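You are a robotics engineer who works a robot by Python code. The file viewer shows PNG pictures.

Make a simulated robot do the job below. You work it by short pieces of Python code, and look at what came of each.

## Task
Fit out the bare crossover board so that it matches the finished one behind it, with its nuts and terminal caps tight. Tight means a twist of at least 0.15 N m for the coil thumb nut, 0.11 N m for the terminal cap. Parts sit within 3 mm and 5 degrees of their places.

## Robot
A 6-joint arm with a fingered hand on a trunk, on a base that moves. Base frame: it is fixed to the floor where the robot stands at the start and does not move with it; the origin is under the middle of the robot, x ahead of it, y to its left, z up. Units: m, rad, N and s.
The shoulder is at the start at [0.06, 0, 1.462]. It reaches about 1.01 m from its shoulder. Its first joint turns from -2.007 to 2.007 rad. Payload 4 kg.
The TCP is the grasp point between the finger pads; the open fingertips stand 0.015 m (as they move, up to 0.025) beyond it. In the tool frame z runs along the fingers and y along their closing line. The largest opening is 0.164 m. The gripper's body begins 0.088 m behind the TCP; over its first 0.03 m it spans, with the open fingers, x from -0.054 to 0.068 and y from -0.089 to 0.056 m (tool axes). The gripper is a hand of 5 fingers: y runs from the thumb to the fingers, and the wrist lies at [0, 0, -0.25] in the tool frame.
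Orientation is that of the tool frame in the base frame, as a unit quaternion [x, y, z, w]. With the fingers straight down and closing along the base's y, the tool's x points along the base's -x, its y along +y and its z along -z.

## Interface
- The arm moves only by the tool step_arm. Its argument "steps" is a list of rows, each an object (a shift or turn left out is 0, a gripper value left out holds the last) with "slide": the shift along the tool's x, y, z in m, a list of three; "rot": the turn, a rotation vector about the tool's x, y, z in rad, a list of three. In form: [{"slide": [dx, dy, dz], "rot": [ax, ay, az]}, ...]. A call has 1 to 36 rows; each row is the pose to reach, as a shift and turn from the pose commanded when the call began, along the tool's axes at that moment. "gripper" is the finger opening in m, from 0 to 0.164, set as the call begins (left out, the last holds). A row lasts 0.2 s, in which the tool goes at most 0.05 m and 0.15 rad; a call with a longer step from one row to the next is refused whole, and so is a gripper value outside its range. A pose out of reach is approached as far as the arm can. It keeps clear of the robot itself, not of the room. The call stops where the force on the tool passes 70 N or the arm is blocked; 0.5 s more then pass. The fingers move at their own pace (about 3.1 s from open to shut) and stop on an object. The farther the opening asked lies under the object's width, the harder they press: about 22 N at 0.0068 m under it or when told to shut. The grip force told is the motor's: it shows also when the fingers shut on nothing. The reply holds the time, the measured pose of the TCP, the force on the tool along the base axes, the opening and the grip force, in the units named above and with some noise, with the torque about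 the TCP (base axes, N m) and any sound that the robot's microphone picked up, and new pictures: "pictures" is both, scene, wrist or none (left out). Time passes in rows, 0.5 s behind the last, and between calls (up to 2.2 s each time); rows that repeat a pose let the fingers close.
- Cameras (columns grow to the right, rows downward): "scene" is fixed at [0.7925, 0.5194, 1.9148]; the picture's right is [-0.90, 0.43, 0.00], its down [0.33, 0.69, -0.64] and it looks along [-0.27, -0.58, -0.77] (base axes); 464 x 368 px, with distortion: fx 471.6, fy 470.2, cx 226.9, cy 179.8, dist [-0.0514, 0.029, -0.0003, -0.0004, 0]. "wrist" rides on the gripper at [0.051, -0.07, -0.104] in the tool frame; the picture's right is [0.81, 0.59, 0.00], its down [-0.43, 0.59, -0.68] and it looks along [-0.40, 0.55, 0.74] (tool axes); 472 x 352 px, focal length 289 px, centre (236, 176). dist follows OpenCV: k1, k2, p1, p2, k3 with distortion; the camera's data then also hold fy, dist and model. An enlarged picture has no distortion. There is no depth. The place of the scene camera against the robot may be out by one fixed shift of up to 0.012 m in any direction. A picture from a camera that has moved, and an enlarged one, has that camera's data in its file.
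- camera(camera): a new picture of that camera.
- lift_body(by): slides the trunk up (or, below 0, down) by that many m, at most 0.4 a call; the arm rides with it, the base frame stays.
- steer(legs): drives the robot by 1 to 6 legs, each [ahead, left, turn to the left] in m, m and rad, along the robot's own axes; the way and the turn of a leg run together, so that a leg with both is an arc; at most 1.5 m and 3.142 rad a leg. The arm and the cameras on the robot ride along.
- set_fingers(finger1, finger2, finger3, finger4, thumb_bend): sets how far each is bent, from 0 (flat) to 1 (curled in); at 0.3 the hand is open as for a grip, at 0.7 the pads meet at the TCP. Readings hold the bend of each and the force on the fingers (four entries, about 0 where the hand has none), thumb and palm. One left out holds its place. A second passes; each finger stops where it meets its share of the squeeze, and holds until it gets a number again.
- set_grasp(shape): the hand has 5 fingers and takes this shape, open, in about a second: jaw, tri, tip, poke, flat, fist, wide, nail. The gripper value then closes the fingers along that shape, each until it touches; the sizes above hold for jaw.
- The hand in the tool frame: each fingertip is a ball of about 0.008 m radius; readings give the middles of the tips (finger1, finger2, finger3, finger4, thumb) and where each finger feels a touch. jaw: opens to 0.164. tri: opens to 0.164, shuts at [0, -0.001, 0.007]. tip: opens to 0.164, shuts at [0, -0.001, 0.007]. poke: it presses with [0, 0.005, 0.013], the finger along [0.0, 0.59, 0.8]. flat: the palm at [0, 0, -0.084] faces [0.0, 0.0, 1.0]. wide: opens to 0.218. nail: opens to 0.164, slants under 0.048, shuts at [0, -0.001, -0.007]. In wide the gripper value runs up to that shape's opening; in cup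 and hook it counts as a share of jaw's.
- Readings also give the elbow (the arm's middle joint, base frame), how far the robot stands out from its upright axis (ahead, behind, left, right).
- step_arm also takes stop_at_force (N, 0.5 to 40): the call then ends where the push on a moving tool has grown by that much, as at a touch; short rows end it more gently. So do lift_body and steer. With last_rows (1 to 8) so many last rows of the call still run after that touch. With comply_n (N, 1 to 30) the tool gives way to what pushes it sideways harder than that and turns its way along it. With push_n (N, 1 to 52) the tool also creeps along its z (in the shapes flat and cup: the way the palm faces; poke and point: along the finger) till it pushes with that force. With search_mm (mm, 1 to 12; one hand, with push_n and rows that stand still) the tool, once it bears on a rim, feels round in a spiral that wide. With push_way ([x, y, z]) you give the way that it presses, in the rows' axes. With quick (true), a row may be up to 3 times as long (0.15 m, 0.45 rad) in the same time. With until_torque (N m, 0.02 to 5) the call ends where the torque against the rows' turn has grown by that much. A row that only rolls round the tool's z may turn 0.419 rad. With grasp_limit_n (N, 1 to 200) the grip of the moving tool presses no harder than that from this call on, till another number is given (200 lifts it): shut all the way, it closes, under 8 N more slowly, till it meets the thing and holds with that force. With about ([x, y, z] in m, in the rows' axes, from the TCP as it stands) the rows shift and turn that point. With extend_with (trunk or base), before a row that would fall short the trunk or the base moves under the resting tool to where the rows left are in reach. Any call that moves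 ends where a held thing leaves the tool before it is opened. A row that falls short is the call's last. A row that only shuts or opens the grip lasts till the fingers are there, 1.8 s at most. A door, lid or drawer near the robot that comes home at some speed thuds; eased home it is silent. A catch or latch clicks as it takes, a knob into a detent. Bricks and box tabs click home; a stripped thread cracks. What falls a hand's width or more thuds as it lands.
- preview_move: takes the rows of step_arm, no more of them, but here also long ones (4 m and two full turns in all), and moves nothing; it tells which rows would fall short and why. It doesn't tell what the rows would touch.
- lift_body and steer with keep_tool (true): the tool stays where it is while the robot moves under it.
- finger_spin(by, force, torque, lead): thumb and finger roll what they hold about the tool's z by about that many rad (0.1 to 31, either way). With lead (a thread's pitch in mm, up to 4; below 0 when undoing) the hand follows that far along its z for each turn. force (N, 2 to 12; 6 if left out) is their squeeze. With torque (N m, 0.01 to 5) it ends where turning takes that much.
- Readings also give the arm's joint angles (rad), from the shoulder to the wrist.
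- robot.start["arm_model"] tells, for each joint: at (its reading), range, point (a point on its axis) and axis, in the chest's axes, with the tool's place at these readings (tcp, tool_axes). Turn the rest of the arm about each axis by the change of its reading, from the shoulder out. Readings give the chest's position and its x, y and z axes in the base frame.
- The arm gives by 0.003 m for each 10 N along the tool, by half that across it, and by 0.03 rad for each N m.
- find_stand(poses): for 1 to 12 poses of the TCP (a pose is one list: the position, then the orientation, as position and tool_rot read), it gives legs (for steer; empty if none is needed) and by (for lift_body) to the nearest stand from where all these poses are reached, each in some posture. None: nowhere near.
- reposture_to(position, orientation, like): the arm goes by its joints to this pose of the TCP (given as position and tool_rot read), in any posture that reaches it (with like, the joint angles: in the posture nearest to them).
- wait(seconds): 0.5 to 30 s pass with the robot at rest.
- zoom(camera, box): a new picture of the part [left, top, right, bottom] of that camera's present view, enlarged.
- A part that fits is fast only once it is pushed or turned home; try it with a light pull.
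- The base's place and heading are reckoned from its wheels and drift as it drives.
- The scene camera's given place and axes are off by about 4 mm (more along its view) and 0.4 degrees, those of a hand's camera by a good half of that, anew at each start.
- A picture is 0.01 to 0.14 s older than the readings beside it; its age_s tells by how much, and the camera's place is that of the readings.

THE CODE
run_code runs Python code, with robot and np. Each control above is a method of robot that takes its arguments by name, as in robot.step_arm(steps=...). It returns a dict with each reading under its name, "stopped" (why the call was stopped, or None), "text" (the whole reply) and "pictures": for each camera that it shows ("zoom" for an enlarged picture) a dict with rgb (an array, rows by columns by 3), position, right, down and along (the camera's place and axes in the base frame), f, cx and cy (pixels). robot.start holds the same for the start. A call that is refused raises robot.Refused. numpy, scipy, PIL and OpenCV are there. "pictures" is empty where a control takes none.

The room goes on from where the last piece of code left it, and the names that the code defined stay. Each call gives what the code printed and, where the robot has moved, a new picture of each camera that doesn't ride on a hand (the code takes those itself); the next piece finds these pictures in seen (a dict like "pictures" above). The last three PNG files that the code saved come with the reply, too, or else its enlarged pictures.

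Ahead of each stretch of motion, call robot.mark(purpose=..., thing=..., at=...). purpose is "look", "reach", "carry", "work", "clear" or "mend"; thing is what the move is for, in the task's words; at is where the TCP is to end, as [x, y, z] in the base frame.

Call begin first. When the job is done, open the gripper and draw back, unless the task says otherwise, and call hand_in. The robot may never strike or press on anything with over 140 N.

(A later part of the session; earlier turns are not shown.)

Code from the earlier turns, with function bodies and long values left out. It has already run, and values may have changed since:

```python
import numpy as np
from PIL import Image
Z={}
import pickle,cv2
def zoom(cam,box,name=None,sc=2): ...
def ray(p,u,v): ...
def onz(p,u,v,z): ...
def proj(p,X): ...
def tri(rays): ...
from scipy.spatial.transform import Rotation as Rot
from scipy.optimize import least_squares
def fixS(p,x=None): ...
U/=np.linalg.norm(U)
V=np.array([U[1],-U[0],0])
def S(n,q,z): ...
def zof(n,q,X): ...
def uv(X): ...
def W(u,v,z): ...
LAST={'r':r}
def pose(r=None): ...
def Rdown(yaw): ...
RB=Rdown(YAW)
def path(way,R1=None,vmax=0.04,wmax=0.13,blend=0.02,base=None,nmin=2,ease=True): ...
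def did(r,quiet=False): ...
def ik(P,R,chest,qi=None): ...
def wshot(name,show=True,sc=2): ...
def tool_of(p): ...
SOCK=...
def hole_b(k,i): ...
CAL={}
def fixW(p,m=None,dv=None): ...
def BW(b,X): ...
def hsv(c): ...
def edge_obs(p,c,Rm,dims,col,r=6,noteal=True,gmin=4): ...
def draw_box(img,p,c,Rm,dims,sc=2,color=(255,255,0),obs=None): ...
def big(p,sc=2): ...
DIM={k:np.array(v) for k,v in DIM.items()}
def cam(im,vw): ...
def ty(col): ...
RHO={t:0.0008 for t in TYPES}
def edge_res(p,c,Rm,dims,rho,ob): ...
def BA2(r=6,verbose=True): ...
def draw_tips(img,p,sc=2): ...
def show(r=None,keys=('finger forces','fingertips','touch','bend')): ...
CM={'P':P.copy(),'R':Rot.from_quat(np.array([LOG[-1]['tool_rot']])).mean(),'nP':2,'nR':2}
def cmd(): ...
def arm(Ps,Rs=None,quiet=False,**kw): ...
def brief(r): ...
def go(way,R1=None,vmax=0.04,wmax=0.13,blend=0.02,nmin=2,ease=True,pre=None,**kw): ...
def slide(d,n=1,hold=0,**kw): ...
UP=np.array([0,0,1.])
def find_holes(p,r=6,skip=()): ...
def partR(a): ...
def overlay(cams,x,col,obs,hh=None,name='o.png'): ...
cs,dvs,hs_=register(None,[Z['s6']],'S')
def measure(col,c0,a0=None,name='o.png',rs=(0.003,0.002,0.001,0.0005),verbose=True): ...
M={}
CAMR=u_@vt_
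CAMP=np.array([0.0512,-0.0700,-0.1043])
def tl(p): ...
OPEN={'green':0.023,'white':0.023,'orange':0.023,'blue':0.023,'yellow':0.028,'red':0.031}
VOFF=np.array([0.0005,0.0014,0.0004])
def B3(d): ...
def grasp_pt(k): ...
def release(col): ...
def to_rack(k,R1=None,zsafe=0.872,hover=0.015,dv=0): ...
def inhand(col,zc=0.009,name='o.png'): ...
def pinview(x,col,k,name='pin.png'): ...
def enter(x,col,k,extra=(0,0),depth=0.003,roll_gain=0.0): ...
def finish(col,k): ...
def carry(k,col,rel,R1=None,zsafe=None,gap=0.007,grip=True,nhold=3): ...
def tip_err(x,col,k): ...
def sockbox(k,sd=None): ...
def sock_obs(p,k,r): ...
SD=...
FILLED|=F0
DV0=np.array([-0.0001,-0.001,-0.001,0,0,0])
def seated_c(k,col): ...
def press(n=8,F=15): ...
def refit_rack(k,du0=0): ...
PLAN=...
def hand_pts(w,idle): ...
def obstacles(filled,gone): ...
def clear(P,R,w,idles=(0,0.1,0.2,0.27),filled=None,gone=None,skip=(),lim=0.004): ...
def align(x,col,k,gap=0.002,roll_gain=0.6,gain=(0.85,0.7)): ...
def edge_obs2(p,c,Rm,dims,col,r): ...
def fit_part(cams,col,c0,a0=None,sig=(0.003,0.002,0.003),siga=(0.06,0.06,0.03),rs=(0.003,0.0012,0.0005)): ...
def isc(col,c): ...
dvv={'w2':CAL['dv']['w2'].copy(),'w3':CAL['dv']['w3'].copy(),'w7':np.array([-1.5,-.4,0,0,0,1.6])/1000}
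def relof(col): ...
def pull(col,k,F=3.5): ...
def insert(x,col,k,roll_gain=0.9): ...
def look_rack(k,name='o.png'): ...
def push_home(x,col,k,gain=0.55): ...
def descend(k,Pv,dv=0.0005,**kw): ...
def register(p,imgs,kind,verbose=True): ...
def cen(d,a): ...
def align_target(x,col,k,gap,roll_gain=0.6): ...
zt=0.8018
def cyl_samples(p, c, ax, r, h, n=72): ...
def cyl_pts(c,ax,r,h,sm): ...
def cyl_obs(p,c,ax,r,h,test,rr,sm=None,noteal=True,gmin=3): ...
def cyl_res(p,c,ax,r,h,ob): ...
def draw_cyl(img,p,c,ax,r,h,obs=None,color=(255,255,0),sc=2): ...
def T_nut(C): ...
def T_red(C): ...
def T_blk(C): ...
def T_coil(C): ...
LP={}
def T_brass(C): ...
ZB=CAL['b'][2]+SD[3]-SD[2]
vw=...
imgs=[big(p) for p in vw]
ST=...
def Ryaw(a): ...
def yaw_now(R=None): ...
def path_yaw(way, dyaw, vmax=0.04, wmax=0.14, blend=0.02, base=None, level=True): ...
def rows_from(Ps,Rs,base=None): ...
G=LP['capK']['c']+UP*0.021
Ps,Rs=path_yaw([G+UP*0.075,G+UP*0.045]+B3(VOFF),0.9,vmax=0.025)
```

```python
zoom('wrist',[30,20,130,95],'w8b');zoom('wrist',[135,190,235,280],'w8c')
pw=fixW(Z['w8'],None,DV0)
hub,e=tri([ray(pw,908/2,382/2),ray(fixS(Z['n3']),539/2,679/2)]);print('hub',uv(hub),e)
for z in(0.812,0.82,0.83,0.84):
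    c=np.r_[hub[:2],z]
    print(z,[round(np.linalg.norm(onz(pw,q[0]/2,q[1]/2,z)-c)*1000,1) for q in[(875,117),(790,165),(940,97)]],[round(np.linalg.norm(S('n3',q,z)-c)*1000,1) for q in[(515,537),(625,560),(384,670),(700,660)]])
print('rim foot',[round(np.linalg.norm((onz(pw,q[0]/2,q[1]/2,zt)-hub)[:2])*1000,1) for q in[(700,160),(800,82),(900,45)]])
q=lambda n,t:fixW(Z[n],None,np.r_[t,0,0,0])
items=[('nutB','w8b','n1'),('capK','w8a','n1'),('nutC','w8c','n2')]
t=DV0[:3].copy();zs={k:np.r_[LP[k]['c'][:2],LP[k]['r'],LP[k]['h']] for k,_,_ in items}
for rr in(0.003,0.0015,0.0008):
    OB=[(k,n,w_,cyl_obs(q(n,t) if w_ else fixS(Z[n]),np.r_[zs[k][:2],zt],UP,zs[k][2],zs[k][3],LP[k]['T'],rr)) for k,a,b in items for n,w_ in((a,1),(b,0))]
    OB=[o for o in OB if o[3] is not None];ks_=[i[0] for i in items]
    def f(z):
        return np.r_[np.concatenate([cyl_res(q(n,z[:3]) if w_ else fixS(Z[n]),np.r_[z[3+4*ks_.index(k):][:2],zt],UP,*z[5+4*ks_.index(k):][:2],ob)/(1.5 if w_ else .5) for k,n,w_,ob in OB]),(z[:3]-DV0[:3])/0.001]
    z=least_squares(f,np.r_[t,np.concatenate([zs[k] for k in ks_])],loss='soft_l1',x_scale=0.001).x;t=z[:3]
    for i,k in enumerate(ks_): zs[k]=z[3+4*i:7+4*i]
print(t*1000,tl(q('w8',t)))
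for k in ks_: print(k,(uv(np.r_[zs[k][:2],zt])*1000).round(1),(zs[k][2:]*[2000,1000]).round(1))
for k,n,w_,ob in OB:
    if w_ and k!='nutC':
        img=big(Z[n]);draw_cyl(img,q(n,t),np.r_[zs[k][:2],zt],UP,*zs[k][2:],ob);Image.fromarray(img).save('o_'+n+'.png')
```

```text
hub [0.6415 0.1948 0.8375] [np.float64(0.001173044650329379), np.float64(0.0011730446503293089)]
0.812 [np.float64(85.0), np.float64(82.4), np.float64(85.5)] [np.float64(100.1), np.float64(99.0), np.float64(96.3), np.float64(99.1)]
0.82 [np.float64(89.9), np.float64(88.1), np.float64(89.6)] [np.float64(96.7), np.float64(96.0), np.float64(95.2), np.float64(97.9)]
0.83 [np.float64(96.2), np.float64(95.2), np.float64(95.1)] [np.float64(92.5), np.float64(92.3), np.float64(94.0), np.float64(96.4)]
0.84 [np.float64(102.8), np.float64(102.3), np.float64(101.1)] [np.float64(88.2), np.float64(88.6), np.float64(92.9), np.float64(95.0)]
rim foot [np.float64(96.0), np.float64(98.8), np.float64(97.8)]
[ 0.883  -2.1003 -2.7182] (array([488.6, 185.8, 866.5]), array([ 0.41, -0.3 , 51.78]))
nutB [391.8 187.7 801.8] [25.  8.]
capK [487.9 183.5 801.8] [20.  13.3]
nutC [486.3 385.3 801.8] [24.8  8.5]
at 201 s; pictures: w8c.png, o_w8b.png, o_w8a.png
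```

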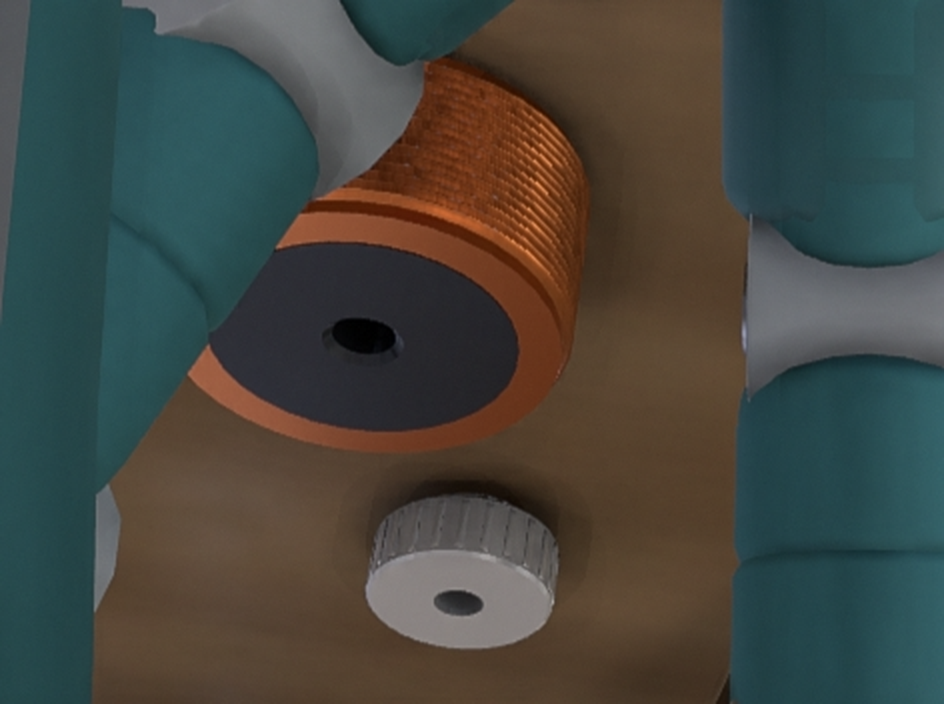

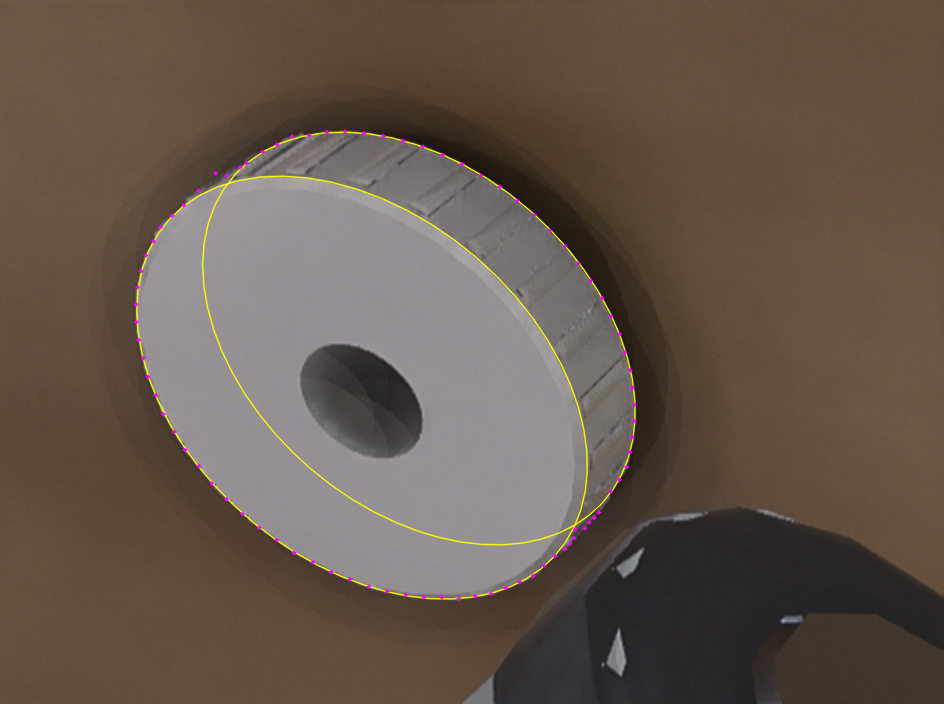

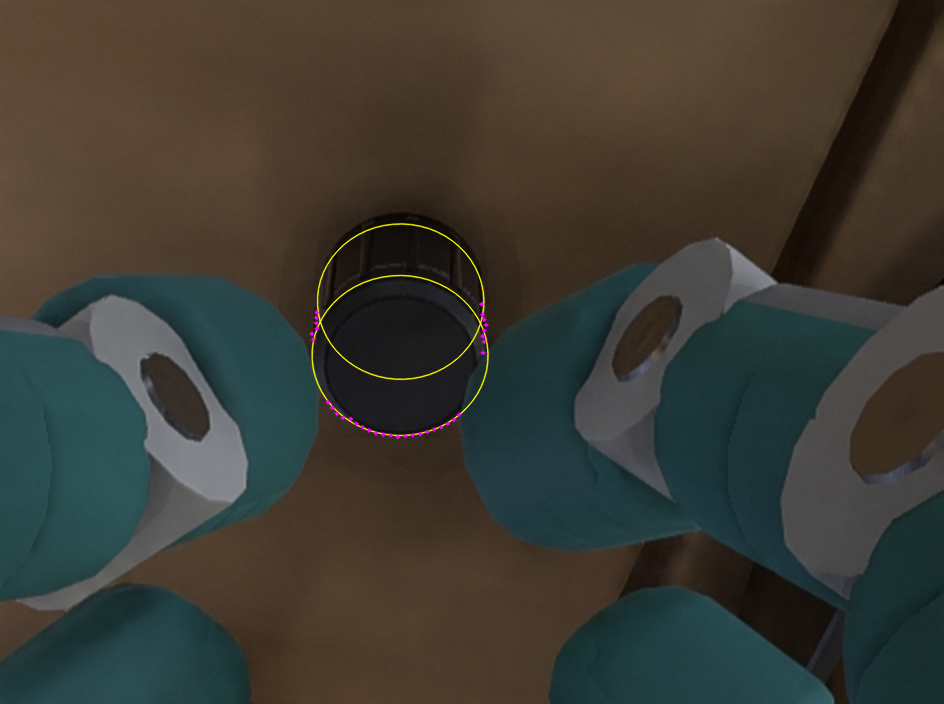

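```python
pw=q('w8a',t)
X,e=tri([ray(pw,401/2,364/2),ray(fixS(Z['n1']),639.5/2,590/2)]);print('cap top',(uv(X)*1000).round(1),np.round(e,5))
Pv,Rv=tool_of(pw)
G=np.r_[X[:2],X[2]+0.001];D=G-Pv;print((np.array([D@U,D@V,D[2]])*1000).round(1))
CAPH=X[2]-zt
go([CM['P']+D*[1,1,0.4],CM['P']+D],None,vmax=0.015,blend=0.01);show(keys=('touch',))
arm([CM['P']],gripper=0.0,grasp_limit_n=18);show()
wa=zoom('wrist',[160,75,340,209],'w9a')
```

```text
cap top [487.8 183.3 817.1] [0.0002 0.0002]
[ -0.8  -2.5 -48.4]
t 202.6 uvz [490.7 182.7 819.6] cmd [489.8 182.8 819.6] rot [ 0.14 -0.19 51.59] F [0.0, 1.0, 0.4] M [-0.03, 0.01, -0.02] w 0.0334 gf 0.1
t 204.2 uvz [490.8 182.7 819.5] cmd [490.  182.8 819.6] rot [ 0.14 -0.19 51.59] F [-0.26, -0.08, 0.2] M [0.02, 0.0, 0.02] w 0.0158 gf 18.3
    finger forces [16.4, 17.8, 16.9, 16.5, 16.7, 0.1]
    fingertips [[0.0136, -0.0052, 0.0063], [0.0078, 0.0121, 0.006], [-0.0085, 0.0115, 0.0057], [-0.0132, -0.0047, 0.0054], [-0.0009, -0.0145, 0.0063]]
    touch [[0.0089, -0.0024, 0.0043], [0.0057, 0.0098, 0.0047], [-0.0065, 0.0083, 0.0053], [-0.0089, -0.0037, 0.0054], [0.0012, -0.0094, 0.0045]]
    bend [0.67, 0.67, 0.67, 0.68, 0.66]
at 204 s; pictures: scene, w9a.png
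```

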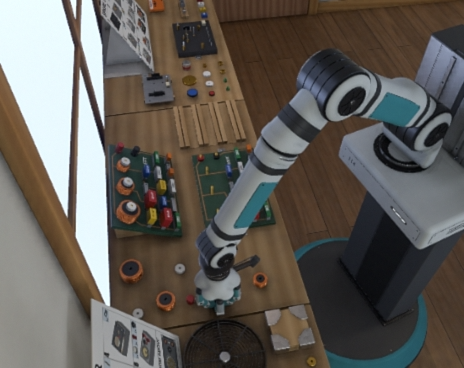

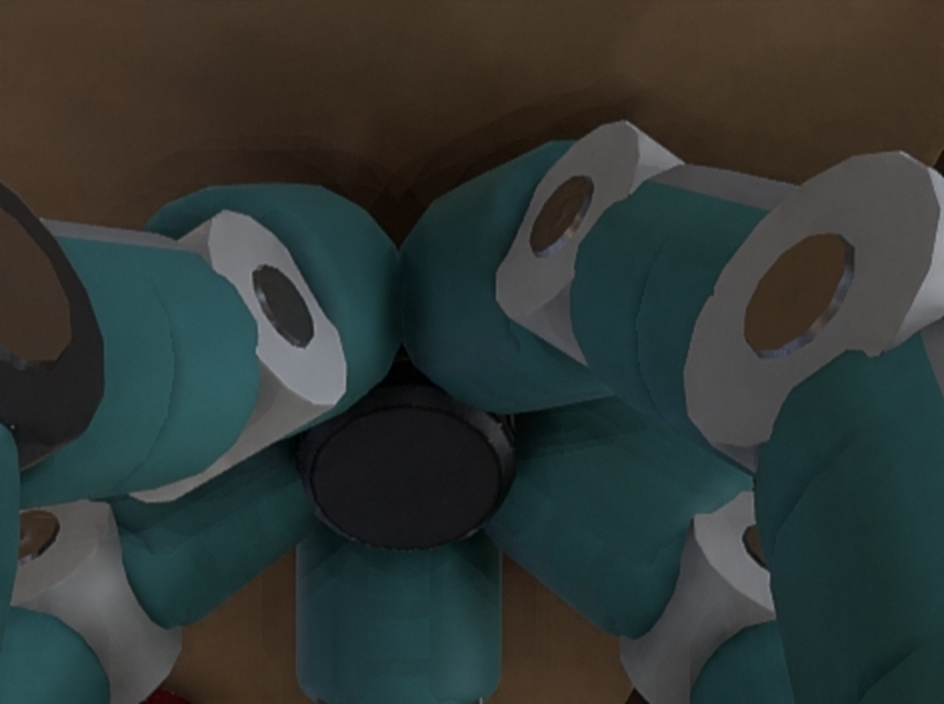

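```python
def toolcam(p):
    # the wrist picture's camera in the (camera-derived) tool frame
    q=dict(p);q['position']=CAMP.copy();q['right'],q['down'],q['along']=CAMR.T.copy();return q
tc=toolcam(Z['w9a']);o,d=ray(tc,406.5/2,477/2)
for z in(-0.005,-0.004,-0.003,-0.002,-0.001,0,0.001):
    X=o+d*(z-o[2])/d[2];dep=(X-o)@tc['along'];print(z,(X*1000).round(2),'inner r',round(92.5/2*dep/tc['f']*1000,2),'outer',round(108.5/2*dep/tc['f']*1000,2))
pw=q('w8a',t)
for z in(0.817,0.819,0.821):
    X=onz(pw,401/2,364/2,z);dep=(X-pw['position'])@pw['along'];print(z,(uv(X)*1000).round(1),'inner r',round(76.5/2*dep/pw['f']*1000,2),(uv(S('n1',(639.5,590),z))*1000).round(1))
# heights of the red cap from its ribs and rims in the scene picture
for k,top,fr_top,fr_bot in(('capR',(307,580),(307,627),(307,663)),('capK',(639.5,590),(640,639),(640,674))):
    h=zof('n1',fr_top,S('n1',fr_bot,zt));print(k,'side',round((h-zt)*1000,1))
```

```text
-0.005 [ 1.48 -0.67 -5.  ] inner r 7.99 outer 9.37
-0.004 [ 0.98  0.03 -4.  ] inner r 8.07 outer 9.47
-0.003 [ 0.48  0.73 -3.  ] inner r 8.15 outer 9.56
-0.002 [-0.02  1.43 -2.  ] inner r 8.23 outer 9.66
-0.001 [-0.52  2.12 -1.  ] inner r 8.31 outer 9.75
0 [-1.02  2.82  0.  ] inner r 8.39 outer 9.85
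0.001 [-1.52  3.52  1.  ] inner r 8.48 outer 9.94
0.817 [488.  183.2 817. ] inner r 8.6 [487.7 183.4 817. ]
0.819 [487.7 182.1 819. ] inner r 8.49 [488.6 183.5 819. ]
0.821 [487.4 181.1 821. ] inner r 8.38 [489.6 183.7 821. ]
capR side 16.8
capK side 16.7
at 204 s; pictures: none, as the robot has not moved
```

```python
AXO=np.array([0.0002,0.0014,0.0])   # the hand's axis in the camera-derived tool frame
def studtop(k): return W(ST[k][0],ST[k][1],ZB+ST[k][2])
def yaw_for(P,j7):
    q,e=ik(P,RB,np.array([0.0004,-0.0013,1.194]),[np.arctan2(-P[1],P[0]-.06),0.7,0,1.9,0,0.5,-0.5]);return q[6]-j7
T=studtop('tK');H=T+UP*(0.0165+0.007)
robot.mark(purpose='carry',thing='black terminal cap',at=list(T+UP*0.0165))
yt=yaw_for(H,-2.85);print(yt)
P=CM['P'];a=P.copy();a[2]=0.89;b=H.copy();b[2]=0.89
Ps,Rs=path_yaw([a,b,H],yt-yaw_now(),base=(P+UP*0.006,CM['R']))
arm([P+UP*0.006]+Ps+[Ps[-1]],[CM['R']]+Rs+[Rs[-1]]);show(keys=('finger forces','joint angles'))
wshot('w10')
def szoom(X,name=None,hw=38,hh=31):
    q=proj(fixS(robot.start['pictures']['scene'],CAL['sc']),X)
    return zoom('scene',[int(q[0])-hw,int(q[1])-hh,int(q[0])+hw+1,int(q[1])+hh],name)
szoom(T+UP*0.01,'s10')
```

```text
2.201660701865956
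t 208.7 uvz [  3.8 103.9 855.6] cmd [  4. 104. 856.] rot [ -0.03  -0.2  126.02] F [-0.2, 0.4, 0.1] M [0.0, -0.01, 0.0] w 0.0157 gf 17.7
    finger forces [16.3, 19.5, 17.4, 16.8, 16.4, 0.0]
    joint angles [0.908, 0.74, 0.0, 1.84, 0.003, 0.559, -2.85]
at 209 s; pictures: scene, w10.png, s10.png
```

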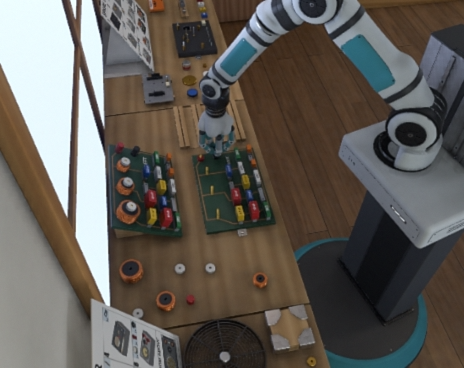

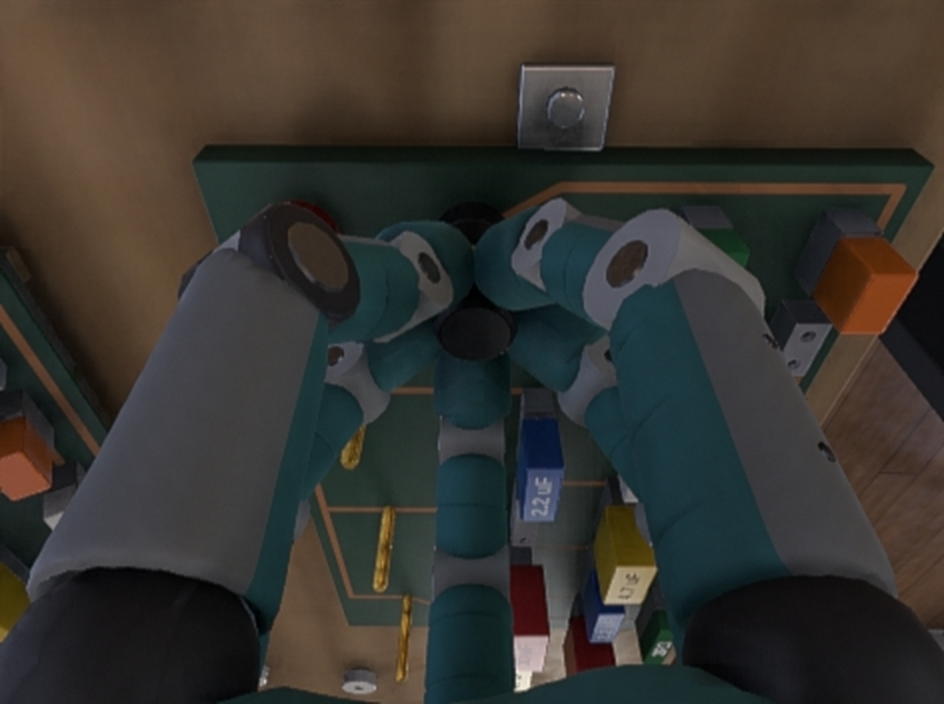

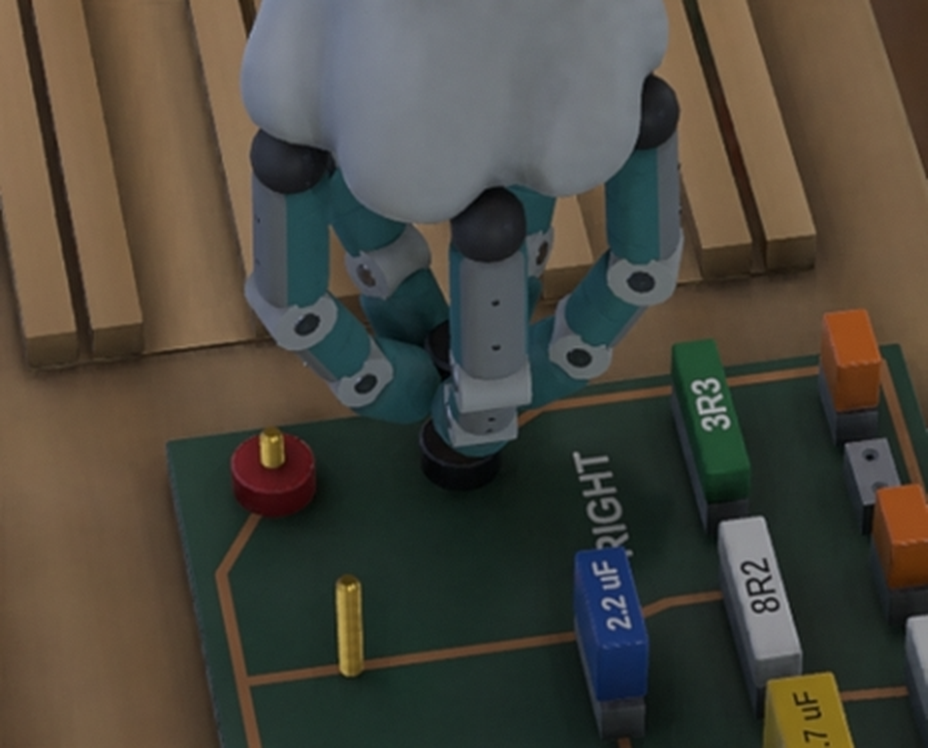

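```python
CYL={} # landmarks: name -> (bottom centre, r, h, test, sides only)
for k in('s0','s1','s2'): CYL[k]=(W(ST[k][0],ST[k][1],ZB),0.0031,ST[k][2]-0.001,T_brass,True)
CYL['bK']=(W(*ST['tK'][:2],ZB),0.0108,0.009,T_blk,False);CYL['bR']=(W(*ST['tR'][:2],ZB),0.0107,0.0093,T_red,False)
def locate(tiles=([0,0,250,186],[222,0,472,186],[111,166,361,352]),name='o.png',extra=None,board=True):
    base=[zoom('wrist',list(b)) for b in tiles];full=robot.camera(camera='wrist')['pictures']['wrist']
    mk=lambda a,dv:fixW(a,None,dv);RBm=np.c_[U,-V,UP];dv=DV0.copy();cy=dict(CYL) if board else {};cy.update(extra or {})
    for rr in(0.003,0.0015,0.0007):
        HH=[];EO=[];PO=[];CO=[]
        for a in base:
            p=mk(a,dv)
            if board:
                HH+=[(a,k,i,q) for k,i,q in find_holes(p,r=max(2,int(rr*a['f']/0.17)))]
                EO+=[(a,k,o) for k in SOCK for o in[sock_obs(p,k,rr)] if o is not None]
                for k in FILLED:
                    col=PLAN[k];c=seated_c(k,col);dep=(c-p['position'])@p['along']
                    if dep<0.06 or col=='white': continue
                    ob=edge_obs(p,c,RBm,DIM[col],col,r=max(2,int(rr*p['f']/dep)))
                    if ob is not None and len(ob[0])>=6: PO.append((a,c,col,ob))
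            for k,(c,r_,h,T,so) in cy.items():
                if (c-p['position'])@p['along']<0.06: continue
                sm=cyl_samples(p,c,UP,r_,h,n=60)
                if so: sm=sm[(sm[:,1]>0)&(sm[:,1]<1)]
                if not len(sm): continue
                ob=cyl_obs(p,c,UP,r_,h,T,rr,sm=sm)
                if ob is not None: CO.append((a,c,r_,h,ob))
        def f(dv):
            cm={id(a):mk(a,dv) for a in base}
            res=[(proj(cm[id(a)],BW(CAL['b'],hole_b(k,i)))-q)/0.5 for a,k,i,q in HH]
            res+=[edge_res(cm[id(a)],*sockbox(k),0.0003,ob)/1.0 for a,k,ob in EO]
            res+=[edge_res(cm[id(a)],c,RBm,DIM[col],RHO[ty(col)],ob)/1.5 for a,c,col,ob in PO]
            res+=[cyl_res(cm[id(a)],c,UP,r_,h,ob)/1.2 for a,c,r_,h,ob in CO]
            return np.r_[np.concatenate(res) if res else [],np.tile(np.r_[(dv-DV0)[:3]/0.0012,dv[3:]/0.002]/3,9)]
        s=least_squares(f,dv,loss='soft_l1',x_scale=0.001);s=least_squares(f,s.x,loss='cauchy',x_scale=0.001);dv=s.x
    sd=np.sqrt(np.diag(np.linalg.inv(s.jac.T@s.jac)))
    p=mk(full,dv);img=big(p)
    for a,*_,ob in EO+PO+CO:
        for qq in ob[1]:
            w=(qq-[a['cx'],a['cy']])/a['f']*p['f']+[p['cx'],p['cy']];cv2.circle(img,(int(w[0]*2),int(w[1]*2)),2,(255,0,255),-1)
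    for k,(c,r_,h,T,so) in cy.items():
        if (c-p['position'])@p['along']>0.06: draw_cyl(img,p,c,UP,r_,h)
    for k in FILLED if board else []:
        c=seated_c(k,PLAN[k])
        if (c-p['position'])@p['along']>0.06: draw_box(img,p,c,RBm,DIM[PLAN[k]],color=(0,255,255))
    Image.fromarray(img).save(name)
    Pv,Rv=tool_of(p);Pa=Pv+Rv@AXO;z=Rv[:,2]
    print('  axis',(uv(Pa)*1000).round(1),'lean deg',np.degrees([z@U,z@V]).round(2),'dv',(dv*1000).round(1),'sd',(sd[:3]*1000).round(2),'n',len(HH),[sum(len(e[-1][0]) for e in E) for E in(EO,PO,CO)],'med',round(float(np.median(np.abs(s.fun[:-54]))),2) if len(s.fun)>54 else None)
    M.update(dv=dv,Pv=Pv,Rv=Rv)
    return Pa,Rv
Pa,Rv=locate()
wa=zoom('wrist',[160,75,340,209],'w10a')
```

```text
axis [  2.6 103.1 855.4] lean deg [-0.16  0.37] dv [-1.9 -2.1 -0.7  0.2  0.   1.4] sd [0.11 0.09 0.15] n 2 [79, 176, 86] med 0.39
at 209 s; pictures: o.png, w10a.png
```

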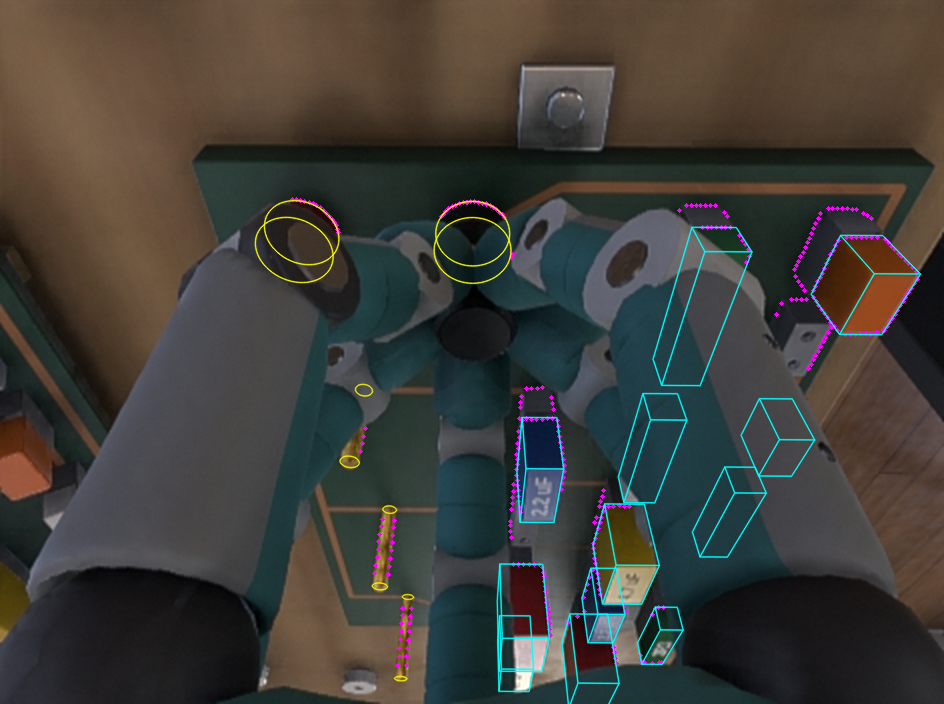

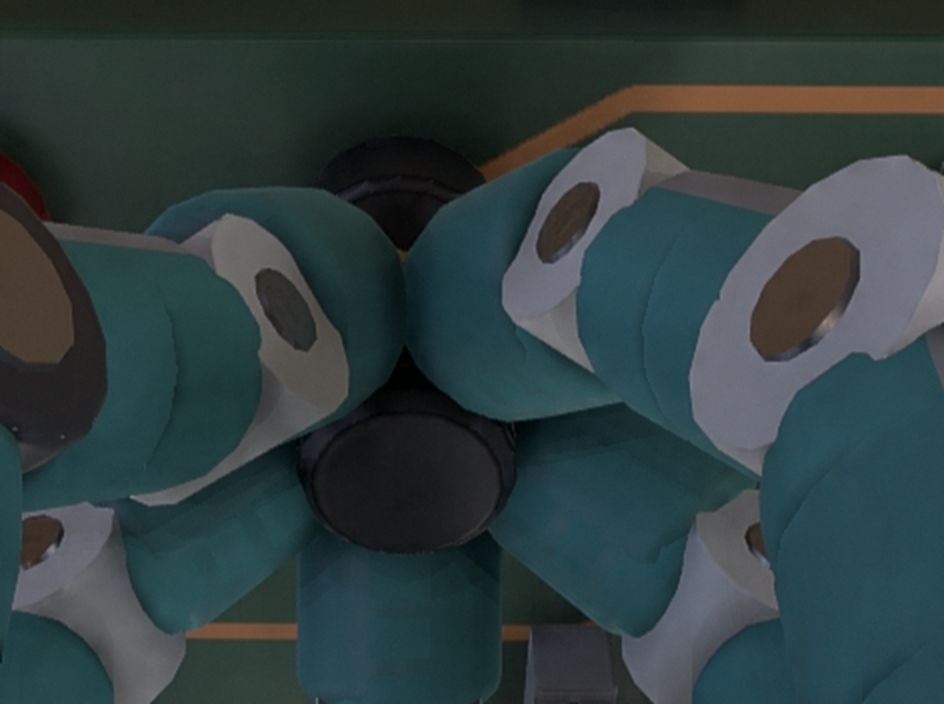

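```python
D=(T-Pa)*[1,1,0]*0.85;P=CM['P']
r=arm([P+D-UP*0.002,P+D-UP*0.005,P+D-UP*0.008,P+D-UP*0.011,P+D-UP*0.014,P+D-UP*0.017],stop_at_force=4);show(keys=('finger forces',))
Pa,Rv=locate()
```

```text
t 210.2 uvz [  5.4 104.1 850.7] cmd [  5.4 104.1 850.7] rot [ -0.03  -0.2  126.02] F [-0.1, -1.5, 0.9] M [-0.01, 0.0, 0.01] w 0.0157 gf 18.0
    stopped in row 5: the force on the tool changed by as much as was asked; the commanded pose now lies on the row's line, as far along as the tool got
    finger forces [17.4, 19.3, 17.1, 16.7, 16.5, 0.0]
  axis [  4.2 103.7 849.1] lean deg [-0.19  0.33] dv [ 0.1 -1.3 -1.7  1.6 -0.2 -1.1] sd [0.11 0.09 0.19] n 1 [80, 167, 70] med 0.36
at 210 s; pictures: scene, o.png
```

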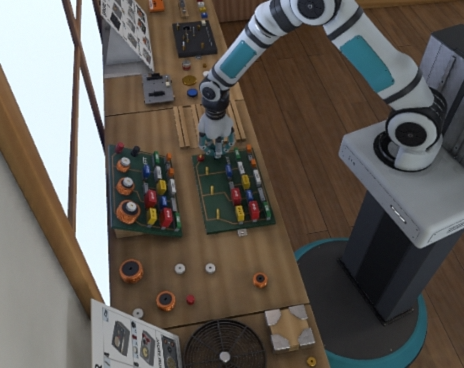

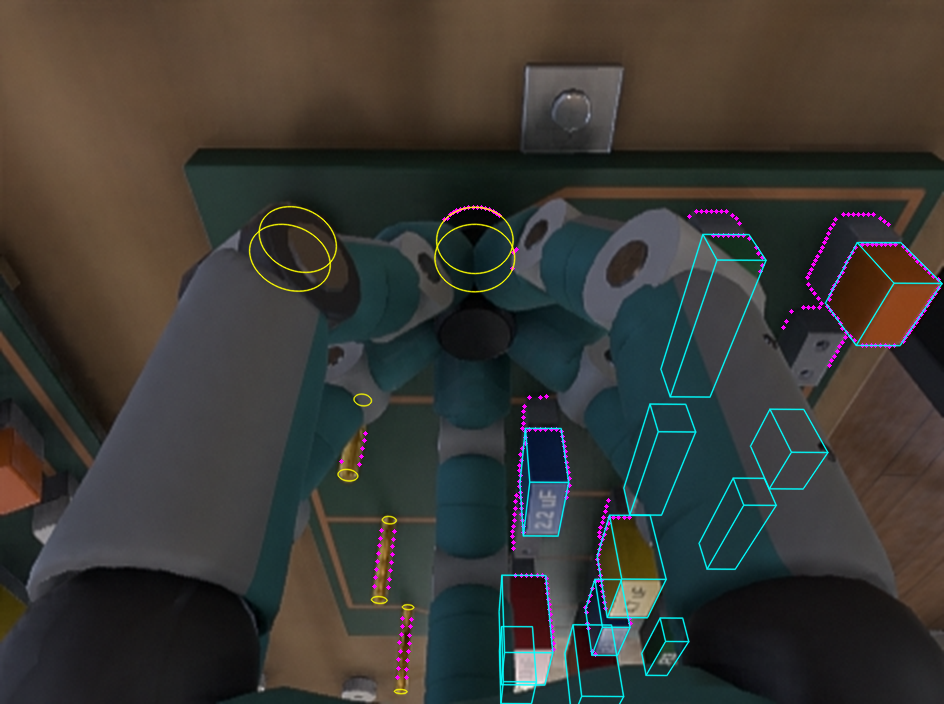

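```python
def j7(): return LAST['r']['joint angles'][6]
def roll(a,step=0.40,dz=0.0,quiet=False,**kw):
    n=max(1,int(np.ceil(abs(a)/step)))
    rows=[{'rot':[0,0,float(a*(i+1)/n)],'slide':[0,0,float(dz*(i+1)/n)]} for i in range(n)]
    j0=j7();r=robot.step_arm(steps=rows,**kw);did(r,True);P,R=pose(r)
    turned=a if not r['stopped'] else j7()-j0
    zt_=CM['R'].apply([0,0,1]);CM['R']=CM['R']*Rot.from_rotvec([0,0,turned])
    if 'push_n' in kw: CM['P']=np.r_[CM['P'][:2],P[2]-r['ft_force'][2]*0.00042]
    else: CM['P']=CM['P']+zt_*dz*turned/a
    if not quiet: brief(r);print('    turned',round(j7()-j0,2),'j7',j7())
    return r
robot.mark(purpose='work',thing='black terminal cap',at=list(T+UP*0.007))
r=roll(2.85-j7(),push_n=3,until_torque=0.15);show(keys=('finger forces',))
Pa,Rv=locate()
```

```text
t 214.8 uvz [  3.6 105.5 841.4] cmd [  5.4 104.1 839.4] rot [ -0.03  -0.23 159.44] F [-1.4, -0.7, 4.8] M [0.02, 0.03, 0.02] w 0.0157 gf 18.3
    turned 5.7 j7 2.852
    finger forces [17.0, 19.5, 17.6, 16.2, 15.4, 0.0]
  axis [  3.5 104.6 841.2] lean deg [0.05 0.32] dv [-2.  -0.8 -0.4  0.9  0.2  4.7] sd [0.08 0.1  0.16] n 0 [55, 200, 81] med 0.33
at 215 s; pictures: scene, o.png
```

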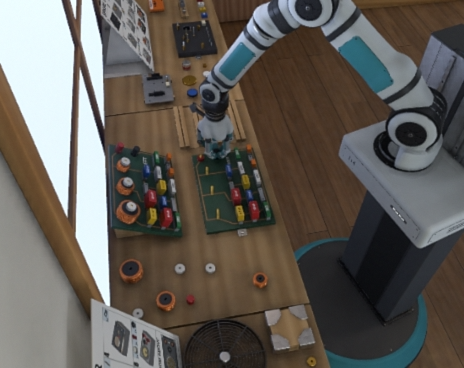

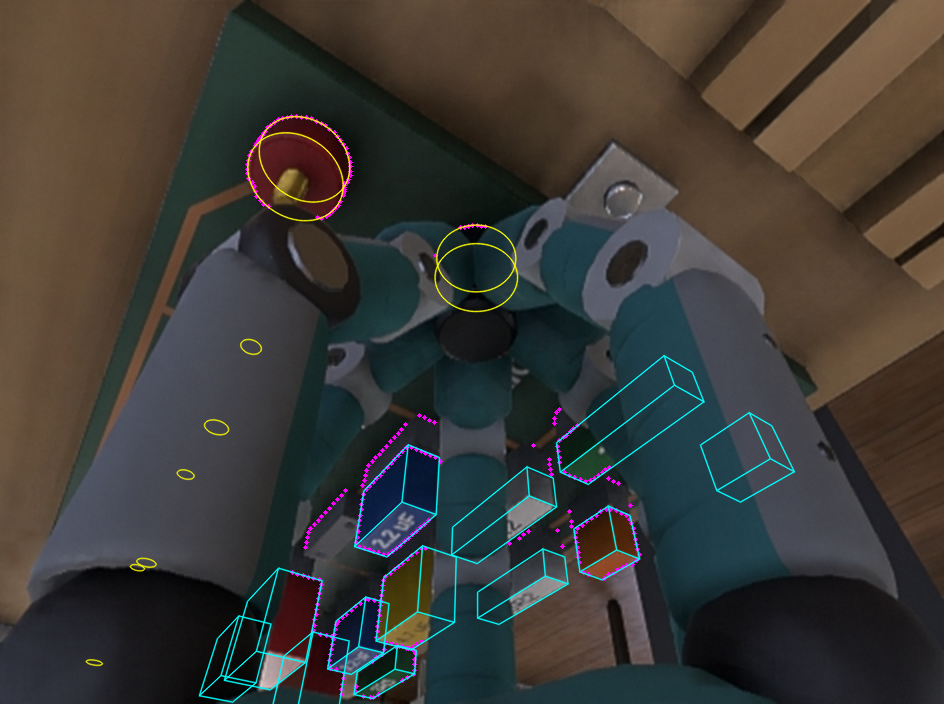

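```python
def unwind(w,to=-2.85,dz=0.0):
    P=CM['P']+UP*(max(0,LAST['r']['ft_force'][2])*0.00042+dz)
    arm([P],gripper=w)
    roll(to-j7())
unwind(0.029);show(keys=('fingertips','touch'))
Pa,Rv=locate()
wa=zoom('wrist',[160,75,340,209],'w11a');szoom(T,'s11',20,16)
```

```text
t 215.5 uvz [  4.8 104.9 842.7] cmd [  5.4 104.1 841.4] rot [ -0.03  -0.23 159.44] F [0.1, -3.5, -0.6] M [-0.04, 0.0, 0.01] w 0.0187 gf 0.1
t 219.1 uvz [  5.8 104.7 841.9] cmd [  5.4 104.1 841.4] rot [ -0.09   0.11 126.6 ] F [-0.5, -0.1, 0.1] M [0.05, 0.03, 0.0] w 0.0282 gf 0.1
    turned -5.7 j7 -2.848
    fingertips [[0.0205, -0.0074, 0.0073], [0.0131, 0.0197, 0.0076], [-0.0144, 0.0184, 0.0061], [-0.0213, -0.0072, 0.0074], [0.0001, -0.0223, 0.0071]]
  axis [  5.1 104.7 841.9] lean deg [-0.1 -0. ] dv [-1.1 -1.6 -0.3  1.2 -0.  -5.9] sd [0.13 0.1  0.2 ] n 0 [59, 148, 57] med 0.34
at 219 s; pictures: scene, o.png, w11a.png, s11.png
```

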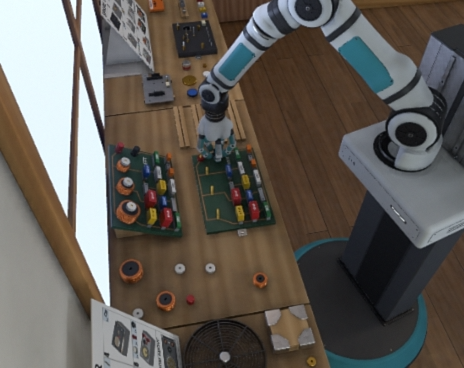

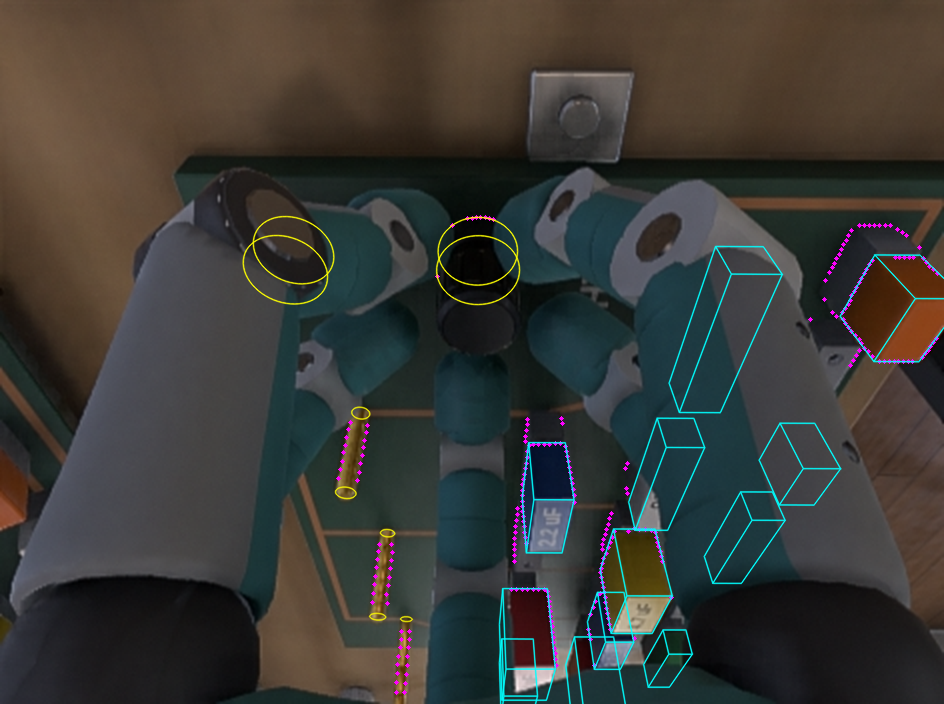

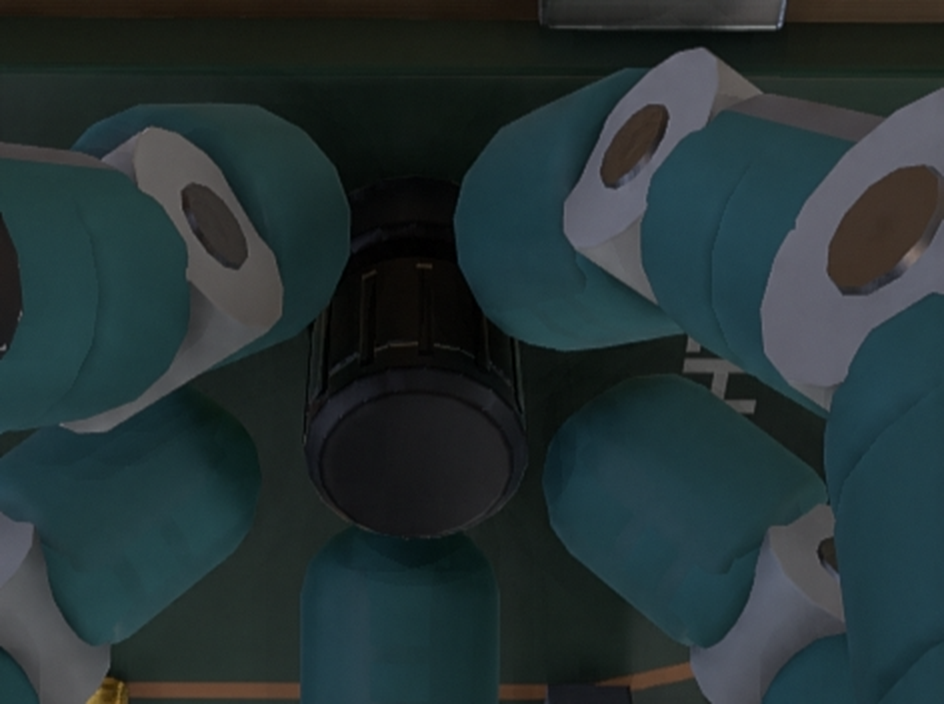

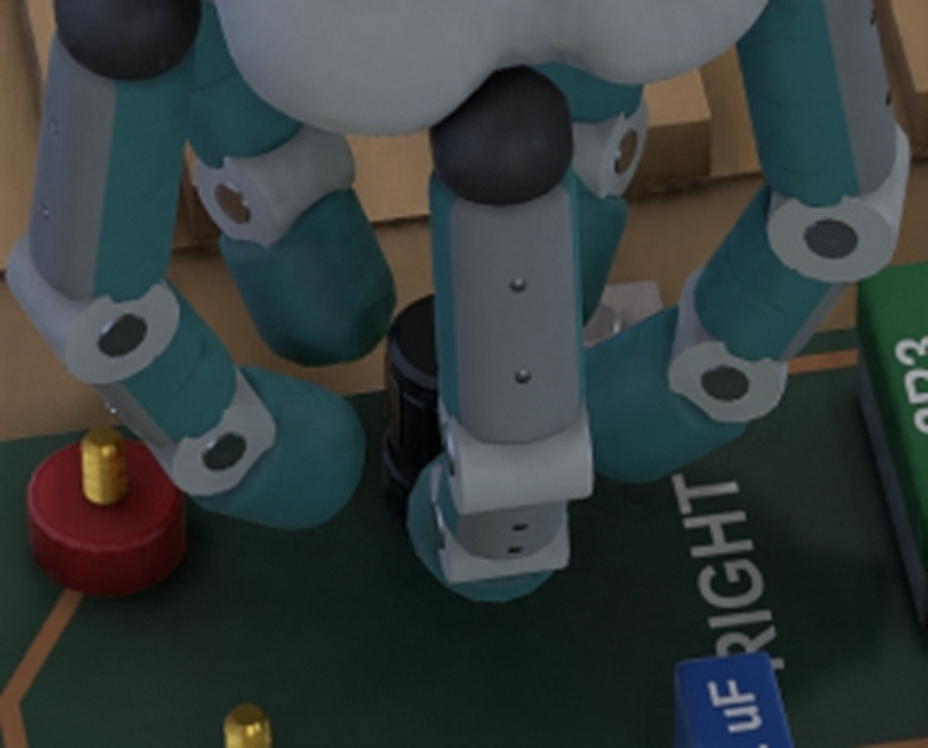

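```python
def top_on_axis(p,q,k):
    o,d=ray(p,q[0]/2,q[1]/2);X=studtop(k);t_=((X[:2]-o[:2])@d[:2])/(d[:2]@d[:2]);Y=o+t_*d;return Y[2],np.linalg.norm((Y-X)[:2])
print('cap top',top_on_axis(fixW(Z['w11a'],None,M['dv']),(415,463),'tK'))
D=(T-Pa)*[1,1,0]*0.8
arm([CM['P']+D]*4,gripper=0.0,grasp_limit_n=6);show(keys=('finger forces',))
r=roll(2.85-j7(),step=0.3,push_n=2,until_torque=0.08);show(keys=('finger forces',))
print(r['text'])
```

```text
cap top (np.float64(0.8434208681173483), np.float64(0.0001416654918135443))
t 220.3 uvz [  3.5 104.  842.7] cmd [  4.  103.8 842. ] rot [ -0.09   0.11 126.49] F [-0.17, -0.87, 0.94] M [-0.02, 0.0, -0.02] w 0.0128 gf 6.0
    finger forces [6.8, 6.6, 5.5, 5.9, 7.3, 0.0]
t 224.9 uvz [  5.1 103.5 841.6] cmd [  4.  103.8 840.6] rot [  0.26   0.2  159.7 ] F [-0.5, -1.6, 2.5] M [-0.05, -0.01, 0.02] w 0.0128 gf 5.8
    turned 5.71 j7 2.859
    finger forces [7.4, 7.3, 5.4, 5.7, 8.5, 0.0]
clock: 224.9
position: [0.3787, -0.406, 0.8416]
tool_rot: [-0.46, 0.888, 0.0, -0.002]
ft_force: [-0.5, -1.6, 2.5]
moment: [-0.05, -0.01, 0.02]
grip_width: 0.0128
gripper_force: 5.8
shape: jaw
bend: [0.66, 0.66, 0.66, 0.66, 0.67]
finger forces: [7.4, 7.3, 5.4, 5.7, 8.5, 0.0]
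fingertips: [[0.0137, -0.0052, 0.0072], [0.0087, 0.0125, 0.0073], [-0.01, 0.0131, 0.0066], [-0.0147, -0.0052, 0.0078], [0.0001, -0.0147, 0.0069]]
touch: [[0.0093, -0.0024, 0.0071], [0.0058, 0.0079, 0.0063], [-0.0079, 0.0081, 0.0067], [-0.01, -0.0022, 0.0062], [0.0004, -0.0095, 0.0076]]
joint angles: [0.904, 0.773, 0.0, 1.827, -0.005, 0.539, 2.859]
elbow: [0.2306, -0.2178, 1.4191]
joints allow a turn about the tool's z of: [0.175, -5.76]
trunk travel left (down, up): [-0.722, 0.268]
robot x, y, heading: [-0.0017, -0.0004, 0.001]
stands out: [0.441, 0.308, 0.308, 0.518]
chest position: [0.0008, -0.002, 1.1938]
chest axes: [[1.0, -0.0001, -0.0008], [0.0001, 1.0, 0.001], [0.0008, -0.001, 1.0]]
at 225 s; pictures: scene
```

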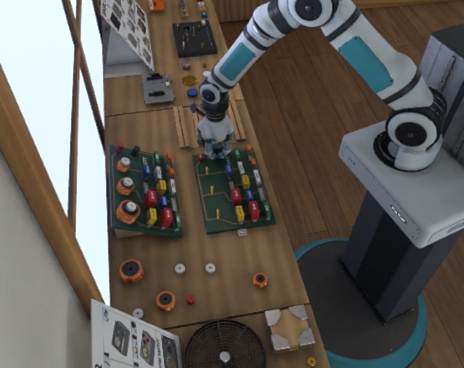

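```python
Pa,Rv=locate()
wa=zoom('wrist',[200,120,280,180],'w12a')
p=fixW(wa,None,M['dv']);img=big(p)
for zz_ in(0.840,0.842,0.844):
    th=np.linspace(0,2*np.pi,60);Q=proj(p,W(*ST['tK'][:2],zz_)+0.00823*np.c_[np.cos(th),np.sin(th),0*th])*2
    cv2.polylines(img,[(Q*16).astype(np.int32)],False,(255,255,0),1,cv2.LINE_AA,4)
Image.fromarray(np.clip(img.astype(float)*1.8,0,255).astype(np.uint8)).save('t.png')
```

```text
axis [  3.5 103.7 840.9] lean deg [-0.09  0.08] dv [ 0.3  0.  -1.2  1.  -0.2  4.8] sd [0.08 0.09 0.16] n 0 [60, 200, 74] med 0.32
at 225 s; pictures: o.png, w12a.png, t.png
```

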